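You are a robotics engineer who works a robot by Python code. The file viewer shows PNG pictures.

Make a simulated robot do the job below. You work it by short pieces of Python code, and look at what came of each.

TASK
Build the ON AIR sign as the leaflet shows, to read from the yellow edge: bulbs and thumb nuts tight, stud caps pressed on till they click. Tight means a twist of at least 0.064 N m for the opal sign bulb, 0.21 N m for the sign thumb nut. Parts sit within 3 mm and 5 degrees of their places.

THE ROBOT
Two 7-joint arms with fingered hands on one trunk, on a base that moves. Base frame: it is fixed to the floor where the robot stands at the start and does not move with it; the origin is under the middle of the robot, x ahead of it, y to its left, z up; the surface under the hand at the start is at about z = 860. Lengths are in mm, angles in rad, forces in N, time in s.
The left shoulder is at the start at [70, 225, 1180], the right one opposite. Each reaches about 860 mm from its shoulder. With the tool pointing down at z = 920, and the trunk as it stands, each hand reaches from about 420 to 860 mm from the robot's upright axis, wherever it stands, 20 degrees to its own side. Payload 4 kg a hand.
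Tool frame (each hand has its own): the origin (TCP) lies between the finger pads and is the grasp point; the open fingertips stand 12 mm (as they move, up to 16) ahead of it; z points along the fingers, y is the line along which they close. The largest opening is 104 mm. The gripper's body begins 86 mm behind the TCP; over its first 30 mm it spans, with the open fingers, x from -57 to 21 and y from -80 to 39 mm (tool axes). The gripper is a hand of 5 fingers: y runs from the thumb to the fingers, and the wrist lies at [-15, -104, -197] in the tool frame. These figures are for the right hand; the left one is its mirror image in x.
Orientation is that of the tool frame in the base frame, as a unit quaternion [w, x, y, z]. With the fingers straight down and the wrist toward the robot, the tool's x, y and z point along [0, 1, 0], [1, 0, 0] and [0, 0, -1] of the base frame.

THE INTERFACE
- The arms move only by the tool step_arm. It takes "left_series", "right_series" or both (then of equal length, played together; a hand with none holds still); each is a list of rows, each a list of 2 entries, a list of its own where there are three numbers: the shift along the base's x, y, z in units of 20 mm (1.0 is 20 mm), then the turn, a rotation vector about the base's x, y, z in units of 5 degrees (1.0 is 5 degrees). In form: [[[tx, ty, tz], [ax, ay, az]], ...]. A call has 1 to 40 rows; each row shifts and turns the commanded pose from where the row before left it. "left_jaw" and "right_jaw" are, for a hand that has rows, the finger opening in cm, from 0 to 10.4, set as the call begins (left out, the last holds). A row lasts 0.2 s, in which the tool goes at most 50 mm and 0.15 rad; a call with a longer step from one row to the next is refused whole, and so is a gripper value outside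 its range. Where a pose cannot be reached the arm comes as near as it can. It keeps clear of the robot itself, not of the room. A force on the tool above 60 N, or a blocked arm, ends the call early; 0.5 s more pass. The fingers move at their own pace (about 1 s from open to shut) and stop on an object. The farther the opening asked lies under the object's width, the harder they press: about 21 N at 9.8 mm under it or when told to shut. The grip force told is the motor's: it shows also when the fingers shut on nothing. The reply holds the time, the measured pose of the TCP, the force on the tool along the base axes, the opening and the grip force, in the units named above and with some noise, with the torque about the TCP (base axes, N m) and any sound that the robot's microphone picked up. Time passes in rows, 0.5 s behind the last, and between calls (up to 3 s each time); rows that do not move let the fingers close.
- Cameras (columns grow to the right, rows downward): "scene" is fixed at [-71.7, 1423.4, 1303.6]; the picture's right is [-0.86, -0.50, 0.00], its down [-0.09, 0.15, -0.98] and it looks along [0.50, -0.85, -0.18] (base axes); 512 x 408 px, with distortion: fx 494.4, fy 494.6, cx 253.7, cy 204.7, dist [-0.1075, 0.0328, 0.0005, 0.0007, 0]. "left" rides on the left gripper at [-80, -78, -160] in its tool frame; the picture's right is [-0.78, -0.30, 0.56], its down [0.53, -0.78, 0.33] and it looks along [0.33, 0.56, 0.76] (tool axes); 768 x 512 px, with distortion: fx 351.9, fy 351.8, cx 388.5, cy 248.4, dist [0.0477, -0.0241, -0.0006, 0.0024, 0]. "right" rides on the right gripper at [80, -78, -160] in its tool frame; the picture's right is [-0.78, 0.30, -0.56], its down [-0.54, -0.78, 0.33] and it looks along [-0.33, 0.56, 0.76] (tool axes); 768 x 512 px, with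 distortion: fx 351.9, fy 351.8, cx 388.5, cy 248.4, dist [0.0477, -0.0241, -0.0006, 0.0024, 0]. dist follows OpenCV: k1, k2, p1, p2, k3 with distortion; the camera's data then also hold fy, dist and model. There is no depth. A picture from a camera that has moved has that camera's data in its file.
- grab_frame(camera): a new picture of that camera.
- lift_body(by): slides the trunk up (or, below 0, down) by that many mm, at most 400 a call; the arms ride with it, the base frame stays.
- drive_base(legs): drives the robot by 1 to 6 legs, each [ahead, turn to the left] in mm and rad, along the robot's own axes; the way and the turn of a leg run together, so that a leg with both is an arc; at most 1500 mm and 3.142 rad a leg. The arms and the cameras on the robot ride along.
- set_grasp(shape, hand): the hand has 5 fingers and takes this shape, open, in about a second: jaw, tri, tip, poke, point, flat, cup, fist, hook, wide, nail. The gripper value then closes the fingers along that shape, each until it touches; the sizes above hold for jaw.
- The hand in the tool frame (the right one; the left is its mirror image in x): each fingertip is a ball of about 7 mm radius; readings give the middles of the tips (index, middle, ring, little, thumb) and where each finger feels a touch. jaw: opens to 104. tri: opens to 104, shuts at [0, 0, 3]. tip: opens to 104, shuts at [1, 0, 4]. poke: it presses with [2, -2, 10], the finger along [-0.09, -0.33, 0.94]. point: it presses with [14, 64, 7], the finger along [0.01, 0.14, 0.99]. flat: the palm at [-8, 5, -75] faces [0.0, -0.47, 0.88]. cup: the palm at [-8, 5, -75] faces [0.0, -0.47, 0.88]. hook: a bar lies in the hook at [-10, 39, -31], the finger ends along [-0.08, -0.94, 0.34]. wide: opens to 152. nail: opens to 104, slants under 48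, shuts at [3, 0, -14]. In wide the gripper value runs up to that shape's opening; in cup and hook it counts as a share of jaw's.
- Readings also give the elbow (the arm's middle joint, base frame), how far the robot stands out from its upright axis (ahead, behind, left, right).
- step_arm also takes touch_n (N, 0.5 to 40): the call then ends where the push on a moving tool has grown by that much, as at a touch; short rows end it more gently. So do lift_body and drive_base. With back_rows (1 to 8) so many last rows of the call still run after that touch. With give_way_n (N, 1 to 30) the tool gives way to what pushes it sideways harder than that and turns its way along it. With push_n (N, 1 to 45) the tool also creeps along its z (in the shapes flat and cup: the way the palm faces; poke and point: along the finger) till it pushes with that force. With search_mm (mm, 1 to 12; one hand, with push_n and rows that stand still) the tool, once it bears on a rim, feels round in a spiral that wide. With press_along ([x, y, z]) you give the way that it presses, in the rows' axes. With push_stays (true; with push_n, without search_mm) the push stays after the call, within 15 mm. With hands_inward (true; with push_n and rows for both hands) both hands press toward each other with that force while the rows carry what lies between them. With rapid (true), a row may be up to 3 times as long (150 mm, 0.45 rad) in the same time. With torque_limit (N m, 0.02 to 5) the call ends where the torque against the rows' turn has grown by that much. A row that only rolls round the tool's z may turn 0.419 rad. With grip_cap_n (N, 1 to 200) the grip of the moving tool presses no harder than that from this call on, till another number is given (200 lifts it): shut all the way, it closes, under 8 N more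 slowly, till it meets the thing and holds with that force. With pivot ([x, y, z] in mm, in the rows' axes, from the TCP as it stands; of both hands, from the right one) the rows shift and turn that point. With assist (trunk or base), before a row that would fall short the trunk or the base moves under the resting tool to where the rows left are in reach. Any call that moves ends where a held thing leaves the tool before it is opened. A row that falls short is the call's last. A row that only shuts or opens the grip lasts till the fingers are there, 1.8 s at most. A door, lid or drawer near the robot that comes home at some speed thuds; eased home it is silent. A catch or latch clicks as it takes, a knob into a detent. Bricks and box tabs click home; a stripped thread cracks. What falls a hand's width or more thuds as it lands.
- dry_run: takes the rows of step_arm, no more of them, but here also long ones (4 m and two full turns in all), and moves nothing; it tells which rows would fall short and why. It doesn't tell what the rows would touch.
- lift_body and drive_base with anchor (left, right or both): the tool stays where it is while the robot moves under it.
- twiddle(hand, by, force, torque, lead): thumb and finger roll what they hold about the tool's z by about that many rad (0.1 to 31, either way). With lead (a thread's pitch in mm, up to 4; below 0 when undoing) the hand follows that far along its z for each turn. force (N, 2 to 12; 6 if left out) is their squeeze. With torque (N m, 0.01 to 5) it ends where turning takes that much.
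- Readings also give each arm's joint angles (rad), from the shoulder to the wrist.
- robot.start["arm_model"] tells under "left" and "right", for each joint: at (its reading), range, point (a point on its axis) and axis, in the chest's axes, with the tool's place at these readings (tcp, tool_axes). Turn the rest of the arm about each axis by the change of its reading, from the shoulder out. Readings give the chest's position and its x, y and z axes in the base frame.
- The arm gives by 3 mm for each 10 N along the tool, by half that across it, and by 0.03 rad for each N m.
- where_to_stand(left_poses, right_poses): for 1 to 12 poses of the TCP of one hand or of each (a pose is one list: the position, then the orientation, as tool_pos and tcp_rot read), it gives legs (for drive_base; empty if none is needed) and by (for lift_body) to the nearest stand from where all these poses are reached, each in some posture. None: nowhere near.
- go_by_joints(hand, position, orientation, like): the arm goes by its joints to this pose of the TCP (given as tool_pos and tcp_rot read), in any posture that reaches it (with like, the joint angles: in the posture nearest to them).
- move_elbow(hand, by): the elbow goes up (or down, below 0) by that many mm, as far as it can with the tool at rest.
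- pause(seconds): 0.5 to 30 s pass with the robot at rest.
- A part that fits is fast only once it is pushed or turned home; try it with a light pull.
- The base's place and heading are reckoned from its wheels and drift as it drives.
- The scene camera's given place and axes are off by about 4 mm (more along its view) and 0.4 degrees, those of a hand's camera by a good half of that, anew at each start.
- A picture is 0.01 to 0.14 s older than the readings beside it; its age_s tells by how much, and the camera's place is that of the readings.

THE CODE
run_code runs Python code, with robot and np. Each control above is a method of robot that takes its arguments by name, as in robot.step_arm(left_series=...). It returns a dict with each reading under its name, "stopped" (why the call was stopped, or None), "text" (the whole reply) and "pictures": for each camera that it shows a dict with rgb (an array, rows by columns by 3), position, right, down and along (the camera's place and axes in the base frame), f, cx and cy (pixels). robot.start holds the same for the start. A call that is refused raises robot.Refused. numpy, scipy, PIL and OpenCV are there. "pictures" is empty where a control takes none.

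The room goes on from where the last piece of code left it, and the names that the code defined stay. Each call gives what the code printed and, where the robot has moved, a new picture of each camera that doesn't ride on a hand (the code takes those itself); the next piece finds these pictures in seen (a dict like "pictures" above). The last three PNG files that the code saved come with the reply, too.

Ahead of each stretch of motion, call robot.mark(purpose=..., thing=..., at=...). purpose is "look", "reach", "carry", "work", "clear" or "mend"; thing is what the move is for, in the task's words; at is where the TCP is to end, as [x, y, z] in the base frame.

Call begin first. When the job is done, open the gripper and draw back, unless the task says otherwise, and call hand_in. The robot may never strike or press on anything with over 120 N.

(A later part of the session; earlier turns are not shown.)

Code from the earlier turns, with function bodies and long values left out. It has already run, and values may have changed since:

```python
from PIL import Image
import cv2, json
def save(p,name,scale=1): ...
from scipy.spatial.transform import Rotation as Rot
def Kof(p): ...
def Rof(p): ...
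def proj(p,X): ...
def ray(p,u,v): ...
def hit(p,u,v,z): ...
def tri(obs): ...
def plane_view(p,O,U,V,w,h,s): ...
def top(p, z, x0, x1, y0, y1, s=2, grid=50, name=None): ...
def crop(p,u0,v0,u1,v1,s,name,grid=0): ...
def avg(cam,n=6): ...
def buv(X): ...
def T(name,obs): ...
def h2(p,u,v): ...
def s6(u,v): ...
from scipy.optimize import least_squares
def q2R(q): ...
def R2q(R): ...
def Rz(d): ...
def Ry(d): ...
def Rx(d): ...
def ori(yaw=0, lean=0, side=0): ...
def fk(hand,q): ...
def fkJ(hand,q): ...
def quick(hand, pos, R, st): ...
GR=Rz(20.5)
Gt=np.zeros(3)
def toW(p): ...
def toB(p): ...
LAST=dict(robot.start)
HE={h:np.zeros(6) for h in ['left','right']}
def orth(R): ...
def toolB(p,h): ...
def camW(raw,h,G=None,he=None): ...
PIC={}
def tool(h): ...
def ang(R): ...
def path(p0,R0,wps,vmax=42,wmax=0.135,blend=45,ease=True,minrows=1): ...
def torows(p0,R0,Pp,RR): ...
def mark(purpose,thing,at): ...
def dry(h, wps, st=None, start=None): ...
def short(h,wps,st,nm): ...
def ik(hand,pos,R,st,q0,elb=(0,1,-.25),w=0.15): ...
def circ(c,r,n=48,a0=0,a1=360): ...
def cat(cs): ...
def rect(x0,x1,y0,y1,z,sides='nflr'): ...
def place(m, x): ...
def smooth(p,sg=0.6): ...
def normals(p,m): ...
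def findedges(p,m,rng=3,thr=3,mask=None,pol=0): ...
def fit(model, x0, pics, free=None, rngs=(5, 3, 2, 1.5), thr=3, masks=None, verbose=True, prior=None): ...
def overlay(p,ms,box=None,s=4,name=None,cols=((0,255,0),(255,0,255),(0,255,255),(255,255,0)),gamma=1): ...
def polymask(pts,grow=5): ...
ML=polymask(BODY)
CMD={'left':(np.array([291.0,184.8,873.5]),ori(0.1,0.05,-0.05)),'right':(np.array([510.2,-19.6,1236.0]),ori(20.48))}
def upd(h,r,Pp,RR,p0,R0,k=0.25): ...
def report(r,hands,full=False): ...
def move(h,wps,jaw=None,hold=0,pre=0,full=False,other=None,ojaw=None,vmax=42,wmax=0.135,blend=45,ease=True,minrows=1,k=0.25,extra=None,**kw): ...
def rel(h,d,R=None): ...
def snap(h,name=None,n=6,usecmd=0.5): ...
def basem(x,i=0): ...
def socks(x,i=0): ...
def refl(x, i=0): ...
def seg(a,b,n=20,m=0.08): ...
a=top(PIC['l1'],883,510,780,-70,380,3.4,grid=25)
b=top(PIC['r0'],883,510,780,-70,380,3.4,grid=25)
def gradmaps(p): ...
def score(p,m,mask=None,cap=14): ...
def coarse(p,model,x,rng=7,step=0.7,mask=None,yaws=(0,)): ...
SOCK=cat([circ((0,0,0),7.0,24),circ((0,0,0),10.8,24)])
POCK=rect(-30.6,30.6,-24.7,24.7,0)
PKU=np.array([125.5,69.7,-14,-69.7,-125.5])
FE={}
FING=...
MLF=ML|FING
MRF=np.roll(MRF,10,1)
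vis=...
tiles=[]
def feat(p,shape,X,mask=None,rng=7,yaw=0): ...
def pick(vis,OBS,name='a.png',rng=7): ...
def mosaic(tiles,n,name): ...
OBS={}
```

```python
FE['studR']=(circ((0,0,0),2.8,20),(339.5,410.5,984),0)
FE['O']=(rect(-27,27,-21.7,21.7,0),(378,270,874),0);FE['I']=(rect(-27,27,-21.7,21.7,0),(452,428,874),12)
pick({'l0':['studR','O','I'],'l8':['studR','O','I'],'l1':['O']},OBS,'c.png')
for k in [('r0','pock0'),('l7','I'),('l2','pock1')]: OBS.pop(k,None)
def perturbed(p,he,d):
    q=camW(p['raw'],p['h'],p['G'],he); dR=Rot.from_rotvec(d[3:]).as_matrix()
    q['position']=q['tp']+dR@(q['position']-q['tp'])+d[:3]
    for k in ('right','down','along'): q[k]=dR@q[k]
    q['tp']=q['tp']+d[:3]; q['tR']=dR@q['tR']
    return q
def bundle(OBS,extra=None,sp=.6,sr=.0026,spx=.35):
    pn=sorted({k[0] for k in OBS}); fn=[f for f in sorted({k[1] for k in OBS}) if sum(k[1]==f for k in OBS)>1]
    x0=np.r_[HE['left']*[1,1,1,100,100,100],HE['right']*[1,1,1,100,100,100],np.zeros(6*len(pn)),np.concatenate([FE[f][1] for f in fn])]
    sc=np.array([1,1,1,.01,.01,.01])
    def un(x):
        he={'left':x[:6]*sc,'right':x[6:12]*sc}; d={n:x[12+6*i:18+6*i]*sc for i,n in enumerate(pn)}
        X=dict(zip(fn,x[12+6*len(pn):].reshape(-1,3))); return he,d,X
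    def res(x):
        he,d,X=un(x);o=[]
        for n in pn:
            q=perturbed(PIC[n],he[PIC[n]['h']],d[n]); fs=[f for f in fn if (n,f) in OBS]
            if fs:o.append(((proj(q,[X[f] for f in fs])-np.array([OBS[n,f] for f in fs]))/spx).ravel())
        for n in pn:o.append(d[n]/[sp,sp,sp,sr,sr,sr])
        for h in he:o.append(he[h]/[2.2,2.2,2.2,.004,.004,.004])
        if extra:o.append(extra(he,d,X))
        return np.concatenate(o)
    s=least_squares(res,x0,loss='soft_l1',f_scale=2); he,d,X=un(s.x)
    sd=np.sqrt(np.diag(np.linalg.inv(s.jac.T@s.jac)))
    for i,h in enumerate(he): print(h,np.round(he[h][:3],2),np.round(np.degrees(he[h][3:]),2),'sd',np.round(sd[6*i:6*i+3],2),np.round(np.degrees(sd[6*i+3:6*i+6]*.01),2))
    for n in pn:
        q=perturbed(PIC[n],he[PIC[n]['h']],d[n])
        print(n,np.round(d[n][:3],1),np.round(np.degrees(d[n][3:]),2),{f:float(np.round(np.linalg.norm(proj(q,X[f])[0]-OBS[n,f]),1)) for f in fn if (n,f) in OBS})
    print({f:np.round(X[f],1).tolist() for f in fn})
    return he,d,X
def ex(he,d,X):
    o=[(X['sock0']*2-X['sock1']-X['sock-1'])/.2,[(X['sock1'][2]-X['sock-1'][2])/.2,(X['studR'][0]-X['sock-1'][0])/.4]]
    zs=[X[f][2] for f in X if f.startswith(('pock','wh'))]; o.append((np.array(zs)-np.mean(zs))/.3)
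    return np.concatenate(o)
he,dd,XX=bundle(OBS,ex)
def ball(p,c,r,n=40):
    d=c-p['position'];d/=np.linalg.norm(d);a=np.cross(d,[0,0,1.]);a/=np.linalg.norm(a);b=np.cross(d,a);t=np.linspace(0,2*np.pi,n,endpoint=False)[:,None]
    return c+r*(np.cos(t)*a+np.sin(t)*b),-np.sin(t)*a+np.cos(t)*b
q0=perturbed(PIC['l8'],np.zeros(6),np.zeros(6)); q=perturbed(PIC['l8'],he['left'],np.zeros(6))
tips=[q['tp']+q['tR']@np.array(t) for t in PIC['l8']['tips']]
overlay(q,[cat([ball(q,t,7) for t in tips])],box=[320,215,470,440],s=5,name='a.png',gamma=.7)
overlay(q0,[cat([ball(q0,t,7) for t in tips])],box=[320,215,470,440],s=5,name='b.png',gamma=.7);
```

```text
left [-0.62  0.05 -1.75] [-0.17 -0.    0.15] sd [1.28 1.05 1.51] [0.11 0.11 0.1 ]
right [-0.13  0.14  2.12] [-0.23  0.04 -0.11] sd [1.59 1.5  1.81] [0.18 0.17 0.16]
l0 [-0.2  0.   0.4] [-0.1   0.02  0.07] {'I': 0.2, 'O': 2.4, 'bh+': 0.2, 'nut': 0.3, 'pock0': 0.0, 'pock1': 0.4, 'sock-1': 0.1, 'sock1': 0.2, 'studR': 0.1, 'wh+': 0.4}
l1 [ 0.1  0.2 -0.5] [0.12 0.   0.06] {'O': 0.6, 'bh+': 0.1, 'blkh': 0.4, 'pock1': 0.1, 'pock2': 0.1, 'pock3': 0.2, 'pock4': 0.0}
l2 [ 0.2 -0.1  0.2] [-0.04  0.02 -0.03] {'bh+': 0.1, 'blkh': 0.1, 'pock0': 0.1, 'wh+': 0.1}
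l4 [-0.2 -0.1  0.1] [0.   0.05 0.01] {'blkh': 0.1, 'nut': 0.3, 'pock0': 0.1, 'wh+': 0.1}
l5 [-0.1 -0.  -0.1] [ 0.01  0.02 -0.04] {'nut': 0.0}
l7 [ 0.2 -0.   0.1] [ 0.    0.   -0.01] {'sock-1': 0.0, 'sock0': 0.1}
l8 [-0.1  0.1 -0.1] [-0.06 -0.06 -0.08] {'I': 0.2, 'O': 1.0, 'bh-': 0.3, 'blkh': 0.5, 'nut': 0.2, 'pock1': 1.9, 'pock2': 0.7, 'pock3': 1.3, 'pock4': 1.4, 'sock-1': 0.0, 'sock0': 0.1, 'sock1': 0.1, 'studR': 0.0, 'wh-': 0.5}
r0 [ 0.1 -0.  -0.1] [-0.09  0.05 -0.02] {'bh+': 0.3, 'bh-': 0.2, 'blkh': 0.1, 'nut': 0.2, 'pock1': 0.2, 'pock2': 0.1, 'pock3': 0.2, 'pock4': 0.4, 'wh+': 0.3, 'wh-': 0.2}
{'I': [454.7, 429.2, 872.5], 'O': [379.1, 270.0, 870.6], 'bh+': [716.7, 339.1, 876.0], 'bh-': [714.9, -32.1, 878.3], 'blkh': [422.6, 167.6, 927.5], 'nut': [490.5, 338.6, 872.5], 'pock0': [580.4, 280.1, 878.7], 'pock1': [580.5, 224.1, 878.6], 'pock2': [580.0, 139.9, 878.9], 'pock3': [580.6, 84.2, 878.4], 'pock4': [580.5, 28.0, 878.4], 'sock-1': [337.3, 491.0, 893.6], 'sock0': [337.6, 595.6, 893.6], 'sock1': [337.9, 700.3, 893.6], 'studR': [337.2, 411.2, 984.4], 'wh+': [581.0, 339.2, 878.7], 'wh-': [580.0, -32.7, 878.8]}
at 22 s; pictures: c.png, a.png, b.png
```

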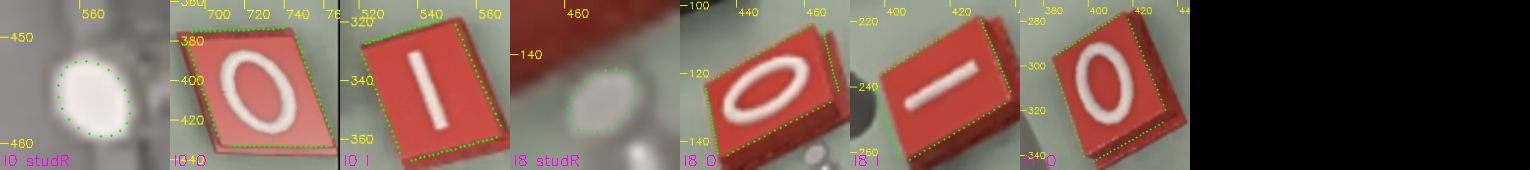

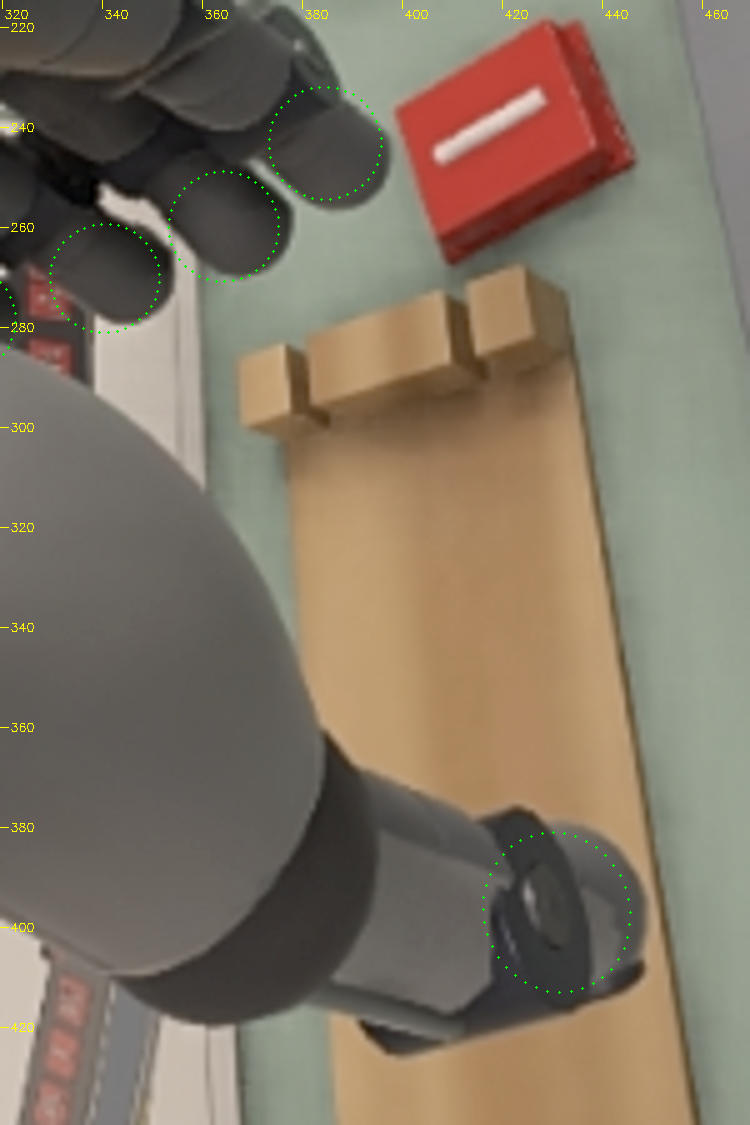

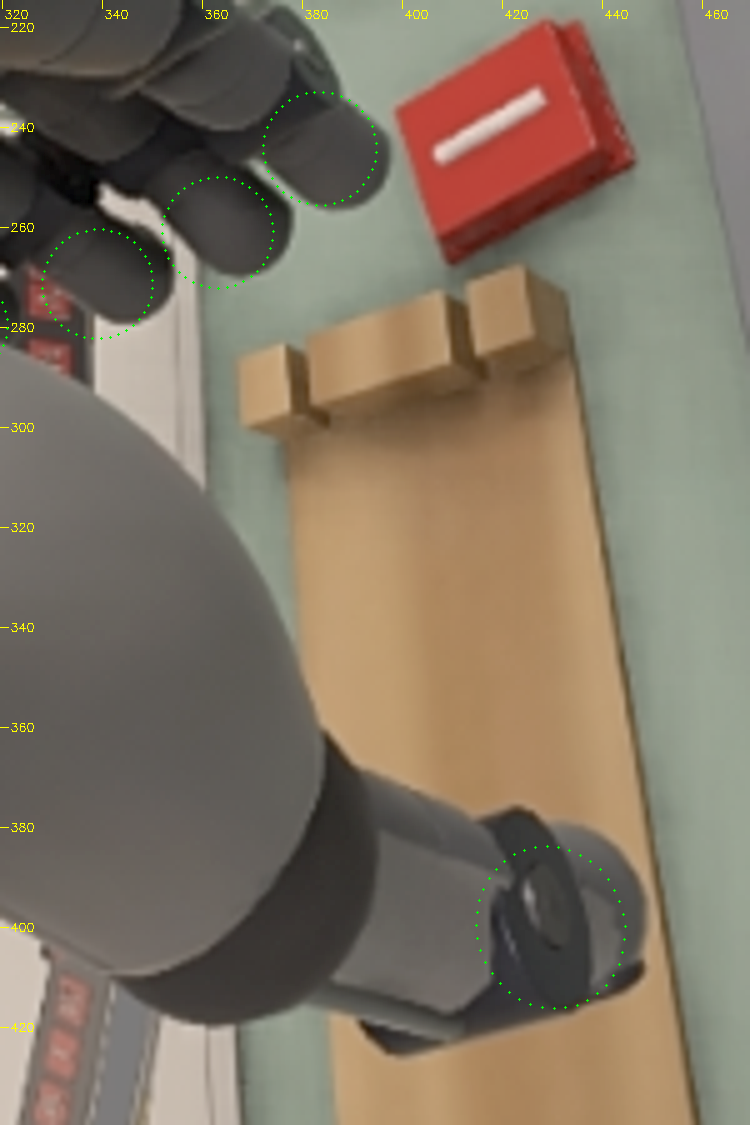

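```python
HE['left']=he['left']+[-0.3,0,0,0,0,0]; HE['right']=he['right']*0.6
PIC['s1']=snap('scene')
def sync(hs=('left','right'),r=None):
    for h in hs:
        p,R=tool(h)
        if r is not None: p=(p+toW(r[h+'_tool_pos']))/2
        CMD[h]=(p,R)
mark('reach','opal sign bulb',(480,260,1236))
r=robot.drive_base(legs=[[0,1.3395],[241,0],[0,-1.261]]); sync(r=r); report(r,['left','right'],True)
p=snap('left','l9'); save(p,'a.png',2); p=snap('right','r1'); save(p,'b.png',2)
```

```text
clock: 30.6
left_tool_pos: [540.5, 722.8, 1089.1]
left_tcp_rot: [0.001, 1.0, 0.018, -0.001]
left_contact_force: [-1.0, -0.9, 0.9]
left_ft_torque: [0.0, 0.02, 0.0]
left_finger_gap: 76.7
left_gripper_force: 0.0
left_shape: jaw
left_fingertips: [[-6.5, 46.1, 3.4], [11.0, 44.7, 3.7], [27.8, 45.9, -0.3], [42.0, 43.9, -13.1], [-0.3, -45.5, 3.7]]
left_joint angles: [1.11, 0.906, -0.834, 0.927, 1.775, -1.78, -1.665]
left_elbow: [256.0, 736.9, 1261.6]
right_tool_pos: [543.1, 96.0, 1237.0]
right_tcp_rot: [0.0, 0.66, 0.751, 0.0]
right_contact_force: [0.7, 0.4, -0.6]
right_ft_torque: [-0.02, 0.03, 0.0]
right_finger_gap: 103.5
right_gripper_force: 0.1
right_shape: jaw
right_fingertips: [[6.1, 57.4, 2.8], [-10.5, 58.9, 3.9], [-27.8, 59.1, -0.1], [-43.3, 57.1, -18.6], [-0.2, -58.9, 1.9]]
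right_joint angles: [1.363, 0.949, -0.993, 2.258, -2.03, 1.731, -2.011]
right_elbow: [382.2, -213.0, 1316.1]
trunk travel left (down, up): [-840.0, 100.0]
robot x, y, heading: [51.0, 232.9, 0.129]
stands out: [614.0, 270.0, 579.0, 558.0]
chest position: [48.9, 232.5, 1345.2]
chest axes: [[0.9917, 0.1288, -0.0002], [-0.1288, 0.9917, 0.0002], [0.0003, -0.0002, 1.0]]
left W [ 250.7  867.4 1089.5] [-67.4   -0.02  -0.04] cmd [ 251.9  866.8 1089.3] [-67.4   -0.02  -0.04] F [-0.6 -1.2  0.9] T [-0.007  0.019  0.   ] gap 76.7 grip 0.0 elbow [ -18.  780. 1262.] t 30.6
right W [ 474.1  280.2 1236.2] [27.81 -0.05  0.11] cmd [ 474.6  280.1 1236.6] [27.81 -0.05  0.11] F [ 0.5  0.6 -0.6] T [-0.029  0.021  0.   ] gap 103.5 grip 0.1 elbow [ 433.  -66. 1316.] t 30.6
at 31 s; pictures: scene, a.png, b.png
```

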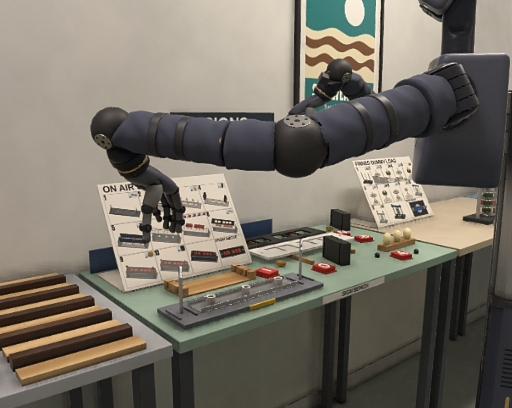

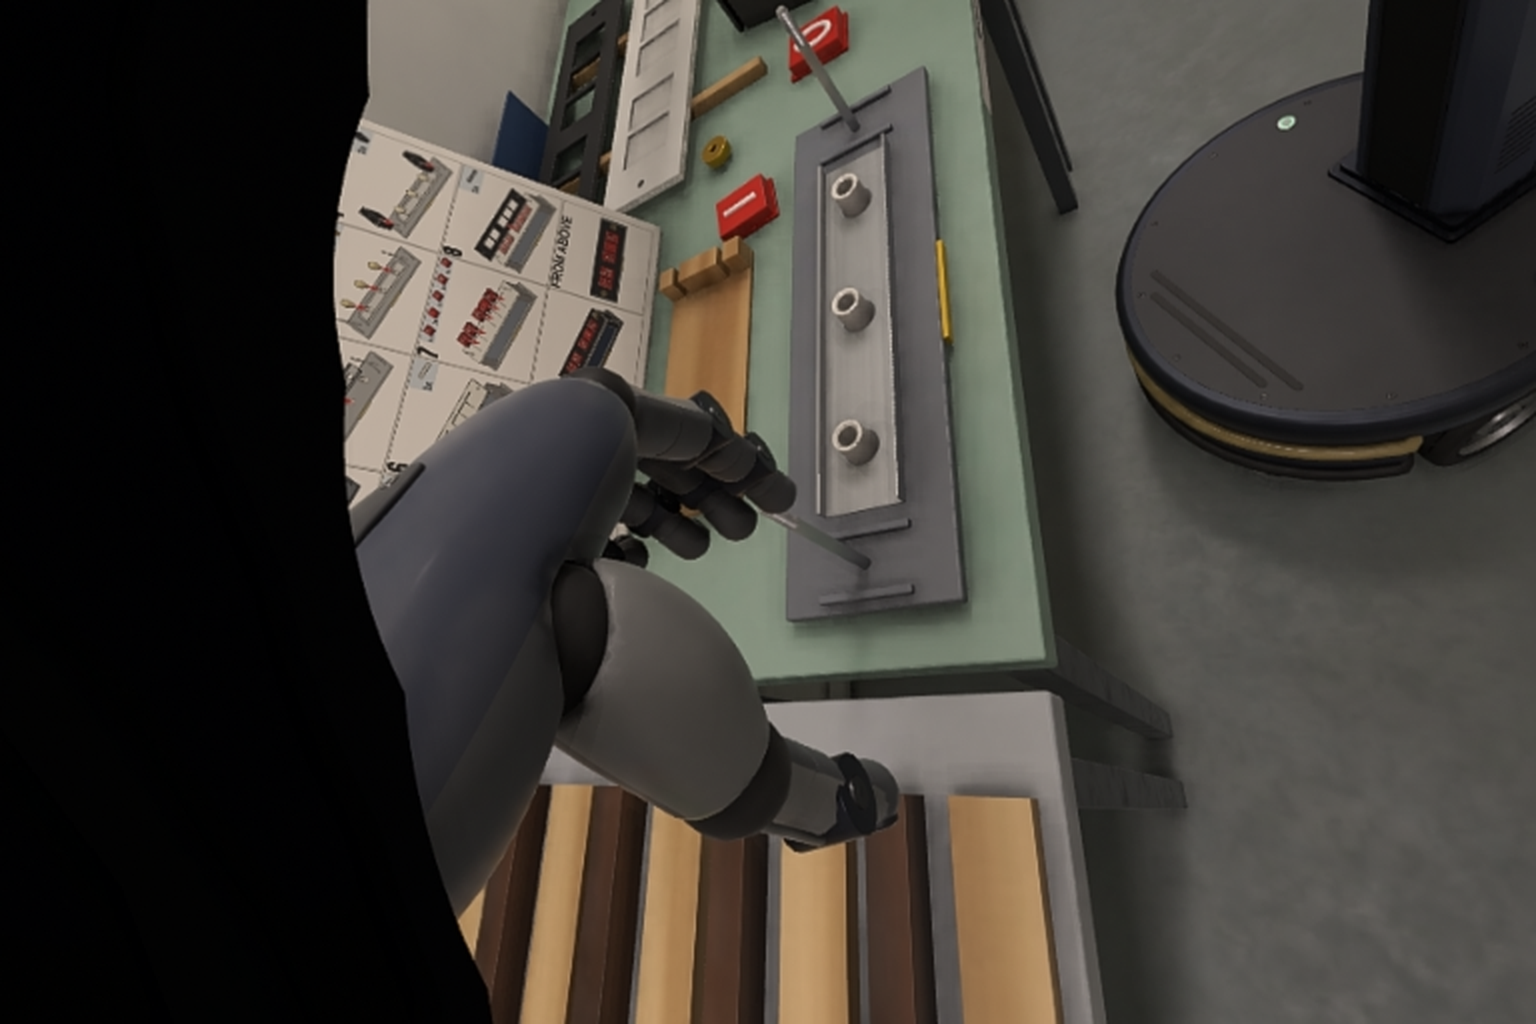

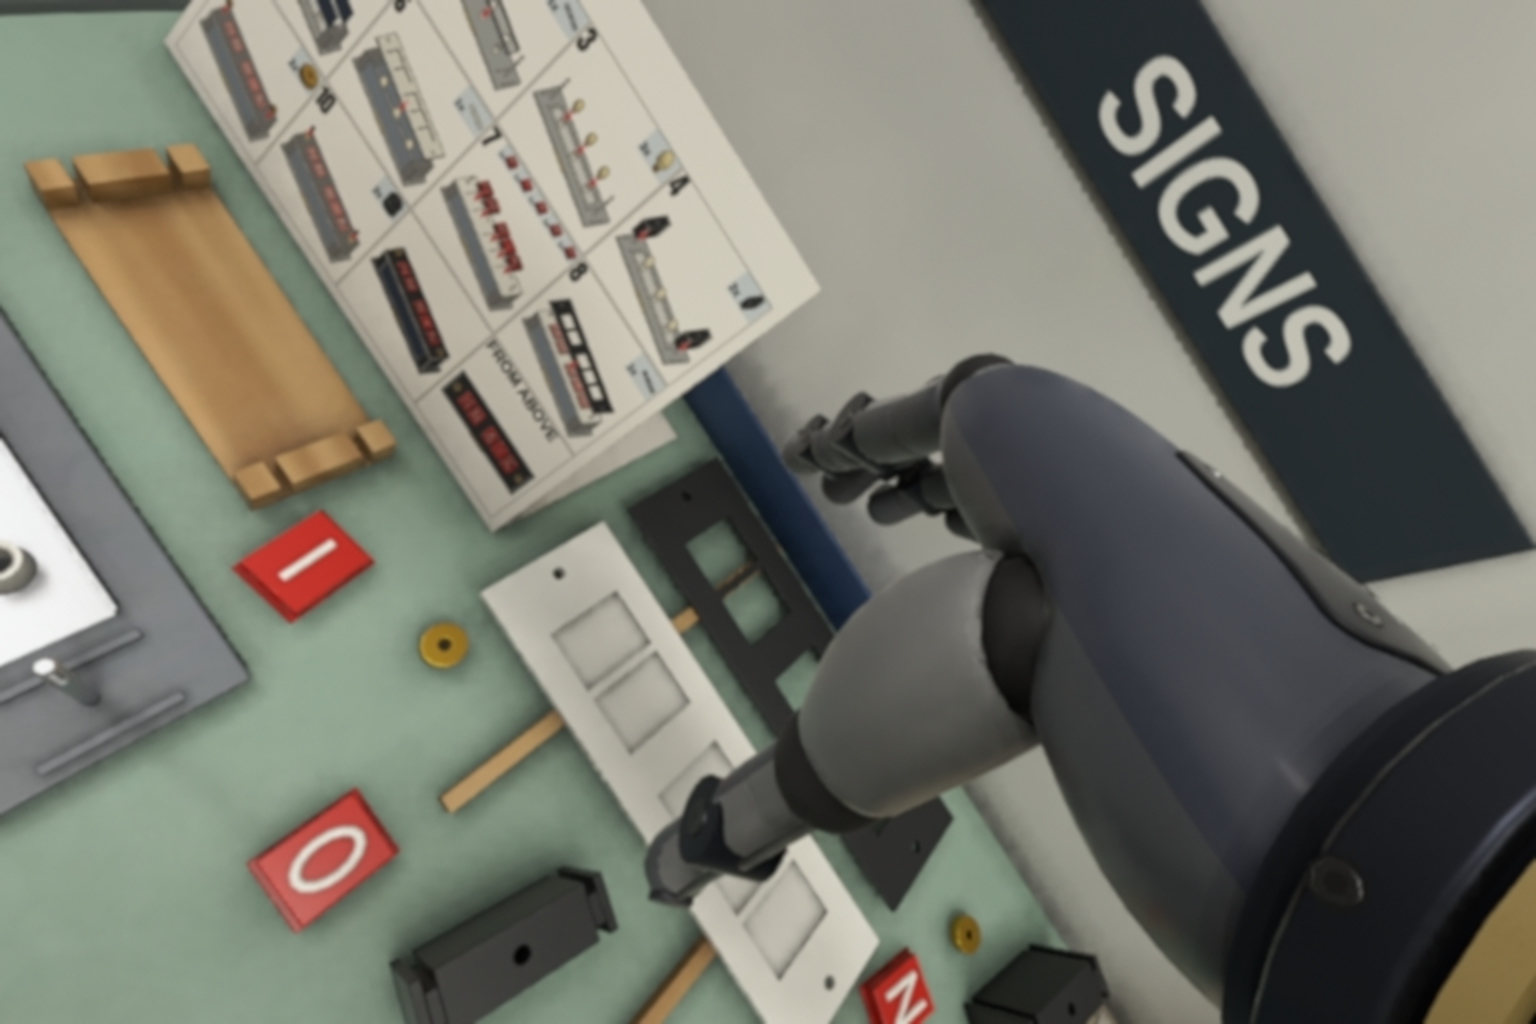

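```python
for f in XX: FE[f]=(FE[f][0],tuple(XX[f]),FE[f][2])
def regist(obs):
    # obs: (picture name, feature, u, v) -> planar correction of the bench frame
    def res(x):
        R=Rz(x[2]); return np.concatenate([proj(PIC[n],R.T@(np.array(FE[f][1])-[x[0],x[1],0]))[0]-[u,v] for n,f,u,v in obs])
    s=least_squares(res,np.zeros(3),loss='soft_l1'); print('reg',np.round(s.x,2),np.round(s.fun,1)); return s.x
def applyreg(x,names):
    global GR,Gt
    R=Rz(x[2]);t=np.array([x[0],x[1],0]); GR=R@GR; Gt=R@Gt+t
    for h in CMD: CMD[h]=(R@CMD[h][0]+t,R@CMD[h][1])
    for n in names: recam(n,(GR,Gt))
def recam(n,G=None):
    o=PIC[n]; q=camW(o['raw'],o['h'],G or o['G'])
    for k in ('cmd','tips'):
        if k in o:q[k]=o[k]
    PIC[n]=q
x=regist([('l9','sock-1',422,93),('l9','sock0',422.5,151),('l9','sock1',424,218),('l9','wh+',320,92),('r1','nut',222,322),('r1','wh+',279.3,286.5),('r1','wh-',414.5,491),('r1','blkh',260.5,477),('r1','studR',22,333)])
applyreg(x,['l9','r1'])
pick({'l9':['sock-1','sock0','sock1','nut','wh+','studR'],'r1':['studR','nut','wh+','wh-','pock0','pock1','bh+','bh-','blkh','I']},OBS,rng=3)
for k in [('l8','pock1'),('l8','pock2'),('l8','pock3'),('l8','pock4'),('l0','O'),('l1','O'),('l8','O')]: OBS.pop(k,None)
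EP={n:0 for n in PIC}; EP['l9']=EP['r1']=1
def bundle(OBS,extra=None,sp=.6,sr=.0022,spx=.35,quiet=False):
    pn=sorted({k[0] for k in OBS}); fn=[f for f in sorted({k[1] for k in OBS}) if sum(k[1]==f for k in OBS)>1]
    ne=max(EP.values()); 
    x0=np.r_[HE['left']*[1,1,1,100,100,100],HE['right']*[1,1,1,100,100,100],np.zeros(6*len(pn)),np.concatenate([FE[f][1] for f in fn]),np.zeros(3*ne)]
    sc=np.array([1,1,1,.01,.01,.01])
    def un(x):
        he={'left':x[:6]*sc,'right':x[6:12]*sc}; d={n:x[12+6*i:18+6*i]*sc for i,n in enumerate(pn)}
        k=12+6*len(pn); X=dict(zip(fn,x[k:k+3*len(fn)].reshape(-1,3))); e=np.r_[np.zeros(3),x[k+3*len(fn):]].reshape(-1,3); return he,d,X,e
    def rs(n,he,d,X,e):
        q=perturbed(PIC[n],he[PIC[n]['h']],d[n]); fs=[f for f in fn if (n,f) in OBS]; ee=e[EP.get(n,ne)]
        if not fs: return fs,np.zeros((0,2))
        return fs,proj(q,(np.array([X[f] for f in fs])-[ee[0],ee[1],0])@Rz(ee[2]))-np.array([OBS[n,f] for f in fs])
    def res(x):
        he,d,X,e=un(x);o=[(rs(n,he,d,X,e)[1]/spx).ravel() for n in pn]
        for n in pn:o.append(d[n]/[sp,sp,sp,sr,sr,sr])
        for h in he:o.append(he[h]/[2.2,2.2,2.2,.004,.004,.004])
        o.append(e.ravel()/20)
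        if extra:o.append(extra(he,d,X))
        return np.concatenate(o)
    s=least_squares(res,x0,loss='soft_l1',f_scale=2); he,d,X,e=un(s.x)
    sd=np.sqrt(np.diag(np.linalg.inv(s.jac.T@s.jac)))
    for i,h in enumerate(he): print(h,np.round(he[h][:3],2),np.round(np.degrees(he[h][3:]),2),'sd',np.round(sd[6*i:6*i+3],2),np.round(np.degrees(sd[6*i+3:6*i+6]*.01),2))
    for n in pn:
        fs,r_=rs(n,he,d,X,e)
        if not quiet or np.abs(r_).max()>.8: print(n,np.round(d[n][:3],1),np.round(np.degrees(d[n][3:]),2),{f:float(np.round(np.linalg.norm(v),1)) for f,v in zip(fs,r_)})
    print({f:np.round(X[f],1).tolist() for f in fn}); print('epochs',np.round(e,2).tolist())
    return he,d,X,e
he,dd,XX,ee=bundle(OBS,ex)
```

```text
reg [-2.58  2.77 -0.07] [-1.1  0.1 -1.  -0.3 -1.7 -0.4 -0.6  0.6 -0.4  0.6 -0.5  0.1 -0.5 -0.6 -0.  -0.3 -0.5  1.1]
left [-1.17 -0.18 -2.36] [-0.25 -0.05  0.07] sd [1.21 0.99 1.49] [0.1  0.09 0.09]
right [-0.92  1.29  2.02] [-0.02  0.02 -0.07] sd [1.48 1.32 1.64] [0.14 0.14 0.13]
l0 [ 0.   0.  -0.1] [-0.03 -0.04  0.05] {'I': 0.2, 'bh+': 0.2, 'nut': 0.1, 'pock0': 0.1, 'pock1': 0.1, 'sock-1': 0.1, 'sock1': 0.2, 'studR': 0.1, 'wh+': 0.2}
l1 [-0.3  0.2 -0.1] [ 0.1  -0.01  0.03] {'bh+': 0.2, 'blkh': 0.1, 'pock1': 0.1, 'pock2': 0.1, 'pock3': 0.1, 'pock4': 0.1}
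l2 [ 0.2 -0.2  0.3] [-0.02 -0.01 -0.04] {'bh+': 0.2, 'blkh': 0.1, 'pock0': 0.2, 'wh+': 0.1}
l4 [-0.  -0.2  0.1] [ 0.01  0.01 -0.  ] {'blkh': 0.1, 'nut': 0.2, 'pock0': 0.1, 'wh+': 0.1}
l5 [-0.1  0.1 -0.1] [ 0.03  0.02 -0.01] {'nut': 0.0}
l7 [0.2 0.  0. ] [-0.    0.    0.01] {'sock-1': 0.0, 'sock0': 0.0}
l8 [-0.3  0.1  0.4] [ 0.01  0.07 -0.06] {'I': 0.3, 'bh-': 0.3, 'blkh': 0.2, 'nut': 0.3, 'sock-1': 0.2, 'sock0': 0.1, 'sock1': 0.1, 'studR': 0.5, 'wh-': 0.3}
l9 [ 0.3 -0.  -0.3] [0.05 0.   0.05] {'nut': 0.3, 'sock-1': 0.2, 'sock0': 0.1, 'sock1': 0.1, 'studR': 1.0, 'wh+': 0.0}
r0 [ 0.3 -0.1 -0.1] [-0.08  0.   -0.06] {'bh+': 0.4, 'bh-': 0.2, 'blkh': 0.1, 'nut': 0.4, 'pock1': 0.1, 'pock2': 0.1, 'pock3': 0.1, 'pock4': 0.1, 'wh+': 0.5, 'wh-': 0.1}
r1 [-0.3  0.  -0.1] [ 0.06 -0.    0.07] {'I': 0.1, 'bh+': 0.2, 'bh-': 0.4, 'blkh': 0.6, 'nut': 0.4, 'pock0': 0.3, 'pock1': 0.3, 'studR': 0.1, 'wh+': 0.5, 'wh-': 0.3}
{'I': [454.7, 430.0, 873.5], 'bh+': [716.6, 340.3, 877.1], 'bh-': [715.8, -31.0, 878.5], 'blkh': [422.9, 168.2, 928.2], 'nut': [490.9, 339.6, 873.2], 'pock0': [580.5, 281.2, 879.7], 'pock1': [580.4, 225.1, 879.8], 'pock2': [580.1, 141.0, 879.8], 'pock3': [580.2, 84.9, 879.8], 'pock4': [580.1, 28.8, 879.8], 'sock-1': [337.5, 491.3, 894.1], 'sock0': [337.6, 596.2, 894.1], 'sock1': [337.6, 701.0, 894.1], 'studR': [337.5, 411.4, 986.1], 'wh+': [580.8, 340.2, 879.8], 'wh-': [580.1, -31.0, 879.8]}
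epochs [[0.0, 0.0, 0.0], [0.99, -0.66, 0.09]]
at 31 s; pictures: a.png
```

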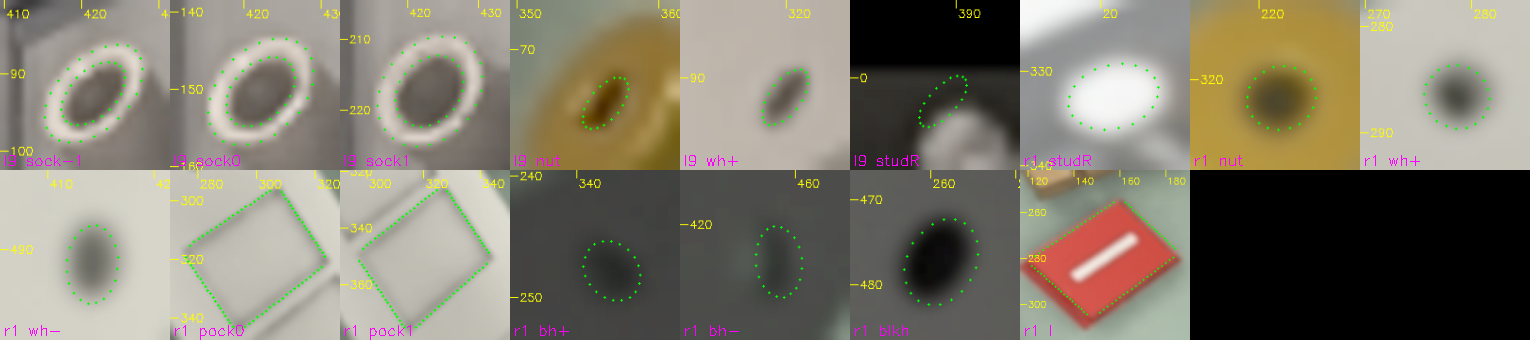

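```python
OBS.pop(('l9','studR'))
def adopt(he,XX,ee):
    for h in he: HE[h]=he[h]
    for f in XX: FE[f]=(FE[f][0],tuple(XX[f]),FE[f][2])
    ne=max(EP.values())
    for n in list(PIC):
        e=ee[EP.setdefault(n,ne)]; R=Rz(e[2]); g=PIC[n]['G']; recam(n,(R@g[0],R@g[1]+[e[0],e[1],0]))
    applyreg(ee[ne],[])
he,dd,XX,ee=bundle(OBS,ex,quiet=True); adopt(he,XX,ee)
def stand():
    c=toW(LAST['chest position']); a=GR@np.array(LAST['chest axes'][0]); return (c[0],c[1],np.degrees(np.arctan2(a[1],a[0])),c[2])
ST=stand(); print(np.round(ST,1))
s0=PIC['s0']
def s6(u,v): return (s0,150+u/6-.42,195+v/6-.42)
X,e=tri([(PIC['r0'],177.8,474),s6(1421,258)]);print('bulb1',X,e)
for uv in [(1421,258),(1485,241),(1542,227)]: print(hit(*s6(*uv),X[2]))
for n,p,R in [('pre',(400,-68,1000),ori(55)),('b1',(400,-68,905),ori(55)),('b3',(400,-180,905),ori(55)),('mid',(470,150,1000),ori(55)),('sL',(338,701,920),ori(55)),('sL up',(338,701,990),ori(55)),('sR',(338,491,920),ori(55))]:
    q,e,pts=ik('right',p,R,ST,np.array([0.5,1.5,-.8,2.0,1.0,-1.0,0.2]),elb=(0,1,-.3)); print(n,np.round(q,2),round(e,1),np.round(Rz(ST[2])@pts[3]+[ST[0],ST[1],ST[3]]))
```

```text
left [-0.82 -0.03 -2.8 ] [-0.2  -0.09  0.07] sd [1.21 0.98 1.51] [0.1  0.09 0.09]
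right [-0.65  1.68  2.04] [-0.01  0.02 -0.08] sd [1.48 1.33 1.65] [0.14 0.14 0.13]
{'I': [454.7, 429.6, 873.2], 'bh+': [716.0, 339.8, 878.0], 'bh-': [715.2, -31.0, 879.4], 'blkh': [422.7, 167.9, 928.5], 'nut': [490.6, 339.3, 873.7], 'pock0': [580.1, 280.8, 880.3], 'pock1': [580.0, 224.8, 880.4], 'pock2': [579.7, 140.7, 880.5], 'pock3': [579.8, 84.7, 880.5], 'pock4': [579.8, 28.6, 880.4], 'sock-1': [337.3, 491.1, 894.1], 'sock0': [337.4, 596.0, 894.1], 'sock1': [337.4, 700.9, 894.1], 'studR': [337.3, 411.2, 985.2], 'wh+': [580.4, 339.7, 880.5], 'wh-': [579.7, -31.1, 880.5]}
epochs [[0.0, 0.0, 0.0], [0.51, -0.15, 0.06]]
[ -37.7  237.5   27.9 1345.2]
bulb1 [400.70498161 -63.1520499  901.78188247] [array([ 0.4, -1.4]), array([ 0.4, -0. ])]
[401.31048453 -61.88693947 901.78188247]
[ 401.87066392 -124.62040219  901.78188247]
[ 400.65480993 -180.66317924  901.78188247]
pre [ 1.23  2.13 -1.95  2.09 -1.02  0.42  2.05] 0.0 [ 129. -256. 1391.]
b1 [ 1.1   1.85 -2.16  1.9   0.08  0.18  0.94] 0.0 [ 217. -246. 1369.]
b3 [ 0.64  1.81 -1.93  1.59  0.49  0.58  0.59] 0.0 [ 244. -236. 1391.]
mid [-0.26  1.3  -0.12  2.19  0.99 -0.79  0.23] 0.0 [ 274. -211. 1252.]
sL [ 0.93 -0.34 -1.34  0.81  0.37 -0.97  0.81] 0.0 [ 287.  300. 1166.]
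sL up [ 1.03 -0.29 -1.32  1.    0.46 -1.14  0.83] 0.0 [ 314.  297. 1190.]
sR [ 0.72  0.33 -1.35  1.8   0.26 -1.24  0.94] 0.0 [ 358.   94. 1108.]
at 31 s; pictures: none, as the robot has not moved
```

```python
for z in [1250,1190]:
  for yw in [55,30]:
    st=(*ST[:3],z); print(z,yw)
    for n,p,R in [('pre',(400,-63,985),ori(yw)),('b1',(400,-63,905),ori(yw)),('b3',(400,-180,905),ori(yw)),('mid',(490,120,990),ori(yw)),('sL',(338,701,920),ori(55)),('sR',(338,491,920),ori(55))]:
        q,e,pts=ik('right',p,R,st,np.array([0.5,1.5,-.8,2.0,1.0,-1.0,0.2]),elb=(0,1,-.5),w=.05); print('  ',n,np.round(q,2),round(e,1),np.round(Rz(st[2])@pts[3]+[st[0],st[1],st[3]]))
```

```text
1250 55
   pre [ 2.17  2.46 -1.96  2.2   1.61 -1.34 -0.69] 0.1 [  58. -217. 1104.]
   b1 [ 0.84  2.07 -1.74  2.11 -0.49  0.26  1.61] 0.0 [ 174. -243. 1341.]
   b3 [ 1.15  2.16 -1.95  1.77 -0.48  0.65  1.44] 0.0 [ 125. -253. 1313.]
   mid [ 1.26  1.67 -1.5   2.21  1.37 -0.71  0.13] 0.0 [ 274. -226. 1255.]
   sL [ 0.99 -0.31 -1.19  1.04  0.38 -1.22  0.75] 0.0 [ 306.  298. 1087.]
   sR [ 0.81  0.31 -1.22  1.97  0.4  -1.48  0.9 ] 0.0 [ 377.  110. 1035.]
1250 30
   pre [ 1.63  2.41 -1.86  2.36  1.42 -0.78 -0.1 ] 0.0 [  33. -245. 1232.]
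   b1 [ 1.01  2.13 -1.89  2.25  0.58 -0.17  0.8 ] 0.0 [ 143. -249. 1329.]
   b3 [ 0.78  2.16 -1.86  1.93  0.41  0.27  0.98] 0.0 [ 154. -237. 1366.]
   mid [ 1.85  1.65 -2.08  2.35  0.9  -0.95  0.87] 0.0 [ 279. -223. 1238.]
   sL [ 0.99 -0.31 -1.19  1.04  0.38 -1.22  0.75] 0.0 [ 306.  298. 1087.]
   sR [ 0.81  0.31 -1.22  1.97  0.4  -1.48  0.9 ] 0.0 [ 377.  110. 1035.]
1190 55
   pre [ 2.64  2.49 -1.87  2.22  1.55 -1.85 -0.56] 0.0 [ 128. -174.  968.]
   b1 [ 2.04  2.43 -2.    2.18  1.63 -1.18 -0.73] 0.0 [  51. -228. 1074.]
   b3 [ 1.9   2.42 -1.87  1.84  1.89 -1.24 -1.11] 0.0 [  44. -238. 1110.]
   mid [ 1.95  1.7  -1.94  2.24  1.49 -0.97  0.08] 0.0 [ 266. -229. 1174.]
   sL [ 1.09 -0.3  -1.16  1.12  0.46 -1.34  0.76] 0.0 [ 321.  304. 1055.]
   sR [ 0.9   0.27 -1.15  2.04  0.5  -1.62  0.9 ] 0.0 [391. 129. 997.]
1190 30
   pre [ 2.6   2.57 -1.84  2.38  1.33 -1.77 -0.19] 0.0 [ 104. -163.  959.]
   b1 [ 1.62  2.39 -1.93  2.34  1.37 -0.71 -0.09] 0.0 [  38. -246. 1172.]
   b3 [ 0.92  2.34 -1.76  2.   -0.4   0.35  1.78] 0.0 [  94. -231. 1318.]
   mid [ 1.63  1.66 -1.64  2.37  1.12 -1.08  0.78] 0.0 [ 274. -226. 1188.]
   sL [ 1.09 -0.3  -1.16  1.12  0.46 -1.34  0.76] 0.0 [ 321.  304. 1055.]
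   sR [ 0.9   0.27 -1.15  2.04  0.5  -1.62  0.9 ] 0.0 [391. 129. 997.]
at 31 s; pictures: none, as the robot has not moved
```

```python
def fkW(h,q,st=None):
    st=st or stand(); t,R,pts,_=fkJ(h,q); M=Rz(st[2]); c=np.array([st[0],st[1],st[3]])
    return M@t+c,M@R,pts@M.T+c
qn=np.array(LAST['right_joint angles'])
for pos,yw in [((420,-50,1050),20),((430,-40,1060),30)]:
  for e in [(0,1,-.6),(0,1,-1.5)]:
    q,er,pts=ik('right',pos,ori(yw),ST,np.array([0.0,1.4,-.3,2.2,1.0,-0.9,0.2]),elb=e,w=.6); print(pos,yw,np.round(q,2),er,np.round(fkW('right',q)[2][3]))
for t in np.linspace(0,1,9):
    p_,R_,pts=fkW('right',qn+(q-qn)*t); print(np.round(p_),np.round(R_[:,2],2),np.round(pts[5]),np.round(pts[3]))
print(robot.where_to_stand.__doc__)
```

```text
(420, -50, 1050) 20 [ 2.25  2.57 -2.14  2.37  1.05 -1.21  0.03] 0.05410364734911618 [  42. -194. 1169.]
(420, -50, 1050) 20 [ 2.25  2.57 -2.14  2.37  1.05 -1.22  0.03] 0.36092404377797854 [  42. -194. 1168.]
(430, -40, 1060) 30 [ 2.42  2.57 -2.14  2.32  1.15 -1.36 -0.19] 0.013037480276888102 [  70. -179. 1138.]
(430, -40, 1060) 30 [ 2.42  2.57 -2.14  2.32  1.15 -1.37 -0.19] 0.2707602674511751 [  71. -179. 1137.]
[ 471.  283. 1238.] [ 0.  0. -1.] [ 386.  221. 1435.] [ 430.  -62. 1314.]
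[ 419.  296. 1249.] [-0.36  0.31 -0.88] [ 403.  178. 1438.] [ 400. -118. 1342.]
[ 388.  308. 1312.] [-0.58  0.68 -0.45] [ 416.  126. 1439.] [ 357. -168. 1356.]
[ 417.  290. 1414.] [-0.39  0.9   0.2 ] [ 420.   68. 1434.] [ 305. -209. 1353.]
[ 502.  201. 1495.] [0.16 0.67 0.72] [ 415.    9. 1421.] [ 248. -237. 1332.]
[ 585.   47. 1485.] [0.7  0.05 0.71] [ 402.  -44. 1395.] [ 192. -250. 1296.]
[ 607.  -92. 1361.] [ 0.86 -0.5   0.1 ] [ 384.  -84. 1358.] [ 141. -244. 1248.]
[ 547. -125. 1182.] [ 0.56 -0.49 -0.67] [ 364. -106. 1310.] [ 100. -221. 1193.]
[ 430.  -40. 1060.] [-0. -0. -1.] [ 347. -105. 1257.] [  71. -179. 1137.]
None
at 31 s; pictures: none, as the robot has not moved
```

```python
def dry(h,wps,st=None,tag=''):
    p0,R0=CMD[h]
    if st is not None:
        s=stand(); M=Rz(s[2]-st[2]); c=np.array([s[0],s[1],s[3]]); wps=[(M@(np.array(p,float)-[st[0],st[1],st[3]])+c,M@R) for p,R in wps]
    Rs=[];R=R0
    for w in wps:
        R=w[1] if len(w)>1 and w[1] is not None else R; Rs.append(R)
    r=robot.dry_run(**{h+'_series':torows(p0,R0,[np.array(w[0],float) for w in wps],Rs)})
    s=r['text'].split('\n')[0].replace(' hand would fall short','').replace('(1 is at the shoulder)','').split('; with assist')[0]
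    print(tag,h,s[:260]); return 'every row' in s
for yw,ys in [(0,50),(15,50),(30,55),(15,35)]:
  for bu,su in [(-63,701),(-122,596),(-181,491)]:
    dry('right',[((470,60,1100),ori(yw)),((401,bu,985),ori(yw)),((401,bu,902),ori(yw)),((401,bu,960),ori(yw)),((490,120,1000),ori(yw+10)),((430,400,1030),ori(ys)),((338,su,975),ori(ys)),((338,su,915),ori(ys)),((338,su,915),ori(ys-40))],tag=str((yw,ys,bu)))
```

```text
(0, 50, -63) right right: row 3, 8, 9 (row 3: joint 3, 5 at its end ; short by 31.0 mm and 0.0 rad; no clear posture reaches the last pose from here; it does with the tool turned by [0.524, -0.087, 0.0] rad about the base axes
(0, 50, -122) right every row is in reach
(0, 50, -181) right every row is in reach
(15, 50, -63) right right: row 8, 9 (row 8: the arm would meet the robot's body; short by 25.0 mm and 0.0 rad; no clear posture reaches the last pose from here; it does with the tool turned by [0.524, -0.087, 0.0] rad about the base axes
(15, 50, -122) right every row is in reach
(15, 50, -181) right every row is in reach
(30, 55, -63) right right: row 8, 9 (row 8: the arm would meet the robot's body; short by 7.0 mm and 0.0 rad; no clear posture reaches the last pose from here; it does with the tool turned by [0.524, -0.052, 0.0] rad about the base axes
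(30, 55, -122) right every row is in reach
(30, 55, -181) right every row is in reach
(15, 35, -63) right right: row 7, 8, 9 (row 7: the arm would meet the robot's body; short by 12.0 mm and 0.0 rad; no clear posture reaches the last pose from here
(15, 35, -122) right every row is in reach
(15, 35, -181) right every row is in reach
at 31 s; pictures: scene
```

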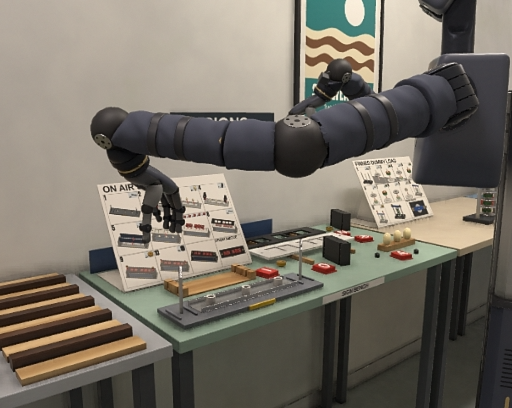

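```python
def cyc(bu,su,yw,ys): return [((500,60,1100),ori(yw)),((401,bu,985),ori(yw)),((401,bu,902),ori(yw)),((401,bu,960),ori(yw)),((500,120,1000),ori(yw+10)),((430,400,1030),ori(ys)),((338,su,975),ori(ys)),((338,su,912),ori(ys)),((338,su,912),ori(ys-20))]
for z in [1345,1290,1250]:
  for yw,ys in [(15,70),(15,55),(30,65)]:
    dry('right',cyc(-63,701,yw,ys),st=(*ST[:3],z),tag=str((z,yw,ys)))
```

```text
(1345, 15, 70) right right: row 9 (row 9: the arm would meet the robot's body; short by 0.0 mm and 0.14 rad; the last pose is in reach with the trunk moved by -50.0 mm
(1345, 15, 55) right right: row 8, 9 (row 8: the arm would meet the robot's body; short by 10.0 mm and 0.0 rad; the last pose is in reach with the trunk moved by -150.0 mm
(1345, 30, 65) right right: row 9 (row 9: the arm would meet the robot's body; short by 0.0 mm and 0.244 rad; the last pose is in reach with the trunk moved by -50.0 mm
(1290, 15, 70) right every row is in reach
(1290, 15, 55) right right: row 9 (row 9: the arm would meet the robot's body; short by 0.0 mm and 0.157 rad; the last pose is in reach with the trunk moved by -100.0 mm
(1290, 30, 65) right every row is in reach
(1250, 15, 70) right every row is in reach
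(1250, 15, 55) right right: row 9 (row 9: the arm would meet the robot's body; short by 0.0 mm and 0.052 rad; the last pose is in reach with the trunk moved by -50.0 mm
(1250, 30, 65) right every row is in reach
at 31 s; pictures: scene
```

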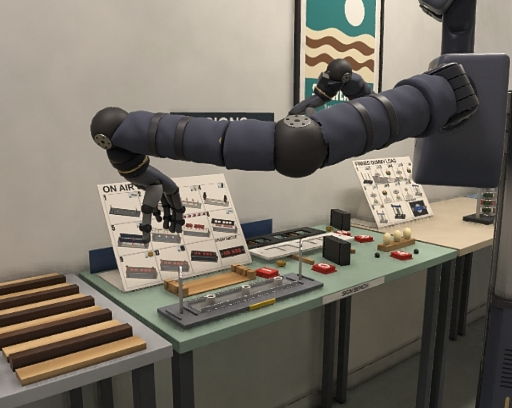

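```python
mark('reach','opal sign bulb',(401,-63,975))
r=robot.lift_body(by=-80,anchor='left'); LAST.update(r)
CMD['right']=(CMD['right'][0]+[0,0,r['chest position'][2]-ST[3]],CMD['right'][1])
r=robot.set_grasp(shape='tip',hand='right'); report(r,['left','right']); print(r['right_fingertips'])
wp=[((495,80,1080),ori(25)),((410,-55,1000),ori(25)),((401,-63,975),ori(25))]
if dry('right',wp+cyc(-63,701,25,68)[2:]):
    r=move('right',wp,jaw=50,hold=1); print(r['right_fingertips'],r['right_joint angles'])
    p=snap('right','r2'); save(p,'a.png',2)
```

```text
left W [ 248.3  870.3 1089.4] [-67.4   -0.01  -0.05] cmd [ 250.   869.4 1089.3] [-67.42  -0.02  -0.04] F [-0.2  0.8  0.8] T [-0.015 -0.016  0.   ] gap 76.7 grip 0.1 elbow [ -14.  790. 1212.] t 33.5
right W [ 471.3  282.9 1157.3] [27.84  0.04  0.02] cmd [ 472.5  282.7 1153.1] [27.8  -0.05  0.11] F [-0.1  0.7  0.7] T [-0.004  0.009  0.02 ] gap 103.0 grip 0.1 elbow [ 430.  -63. 1234.] t 33.5
[[0.7, 57.2, 3.3], [-9.0, -4.0, -44.6], [-24.9, -7.2, -51.7], [-36.8, -8.9, -54.5], [-0.2, -58.9, 1.9]]
 right every row is in reach
right W [399.6 -63.  978.3] [25.35  0.15 -0.06] cmd [400.6 -63.  975.7] [25.09  0.04 -0.02] F [ 0.2  0.2 -0.4] T [ 0.009  0.004 -0.02 ] gap 48.4 grip 0.2 elbow [ 103. -238. 1373.] t 36.3
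[[0.6, 31.9, 3.8], [-9.0, -3.5, -47.5], [-24.3, -6.1, -54.9], [-36.9, -8.3, -60.7], [-0.1, -32.4, 2.9]] [0.988, 2.283, -1.717, 2.367, -2.122, 0.264, -2.644]
at 36 s; pictures: scene, a.png
```

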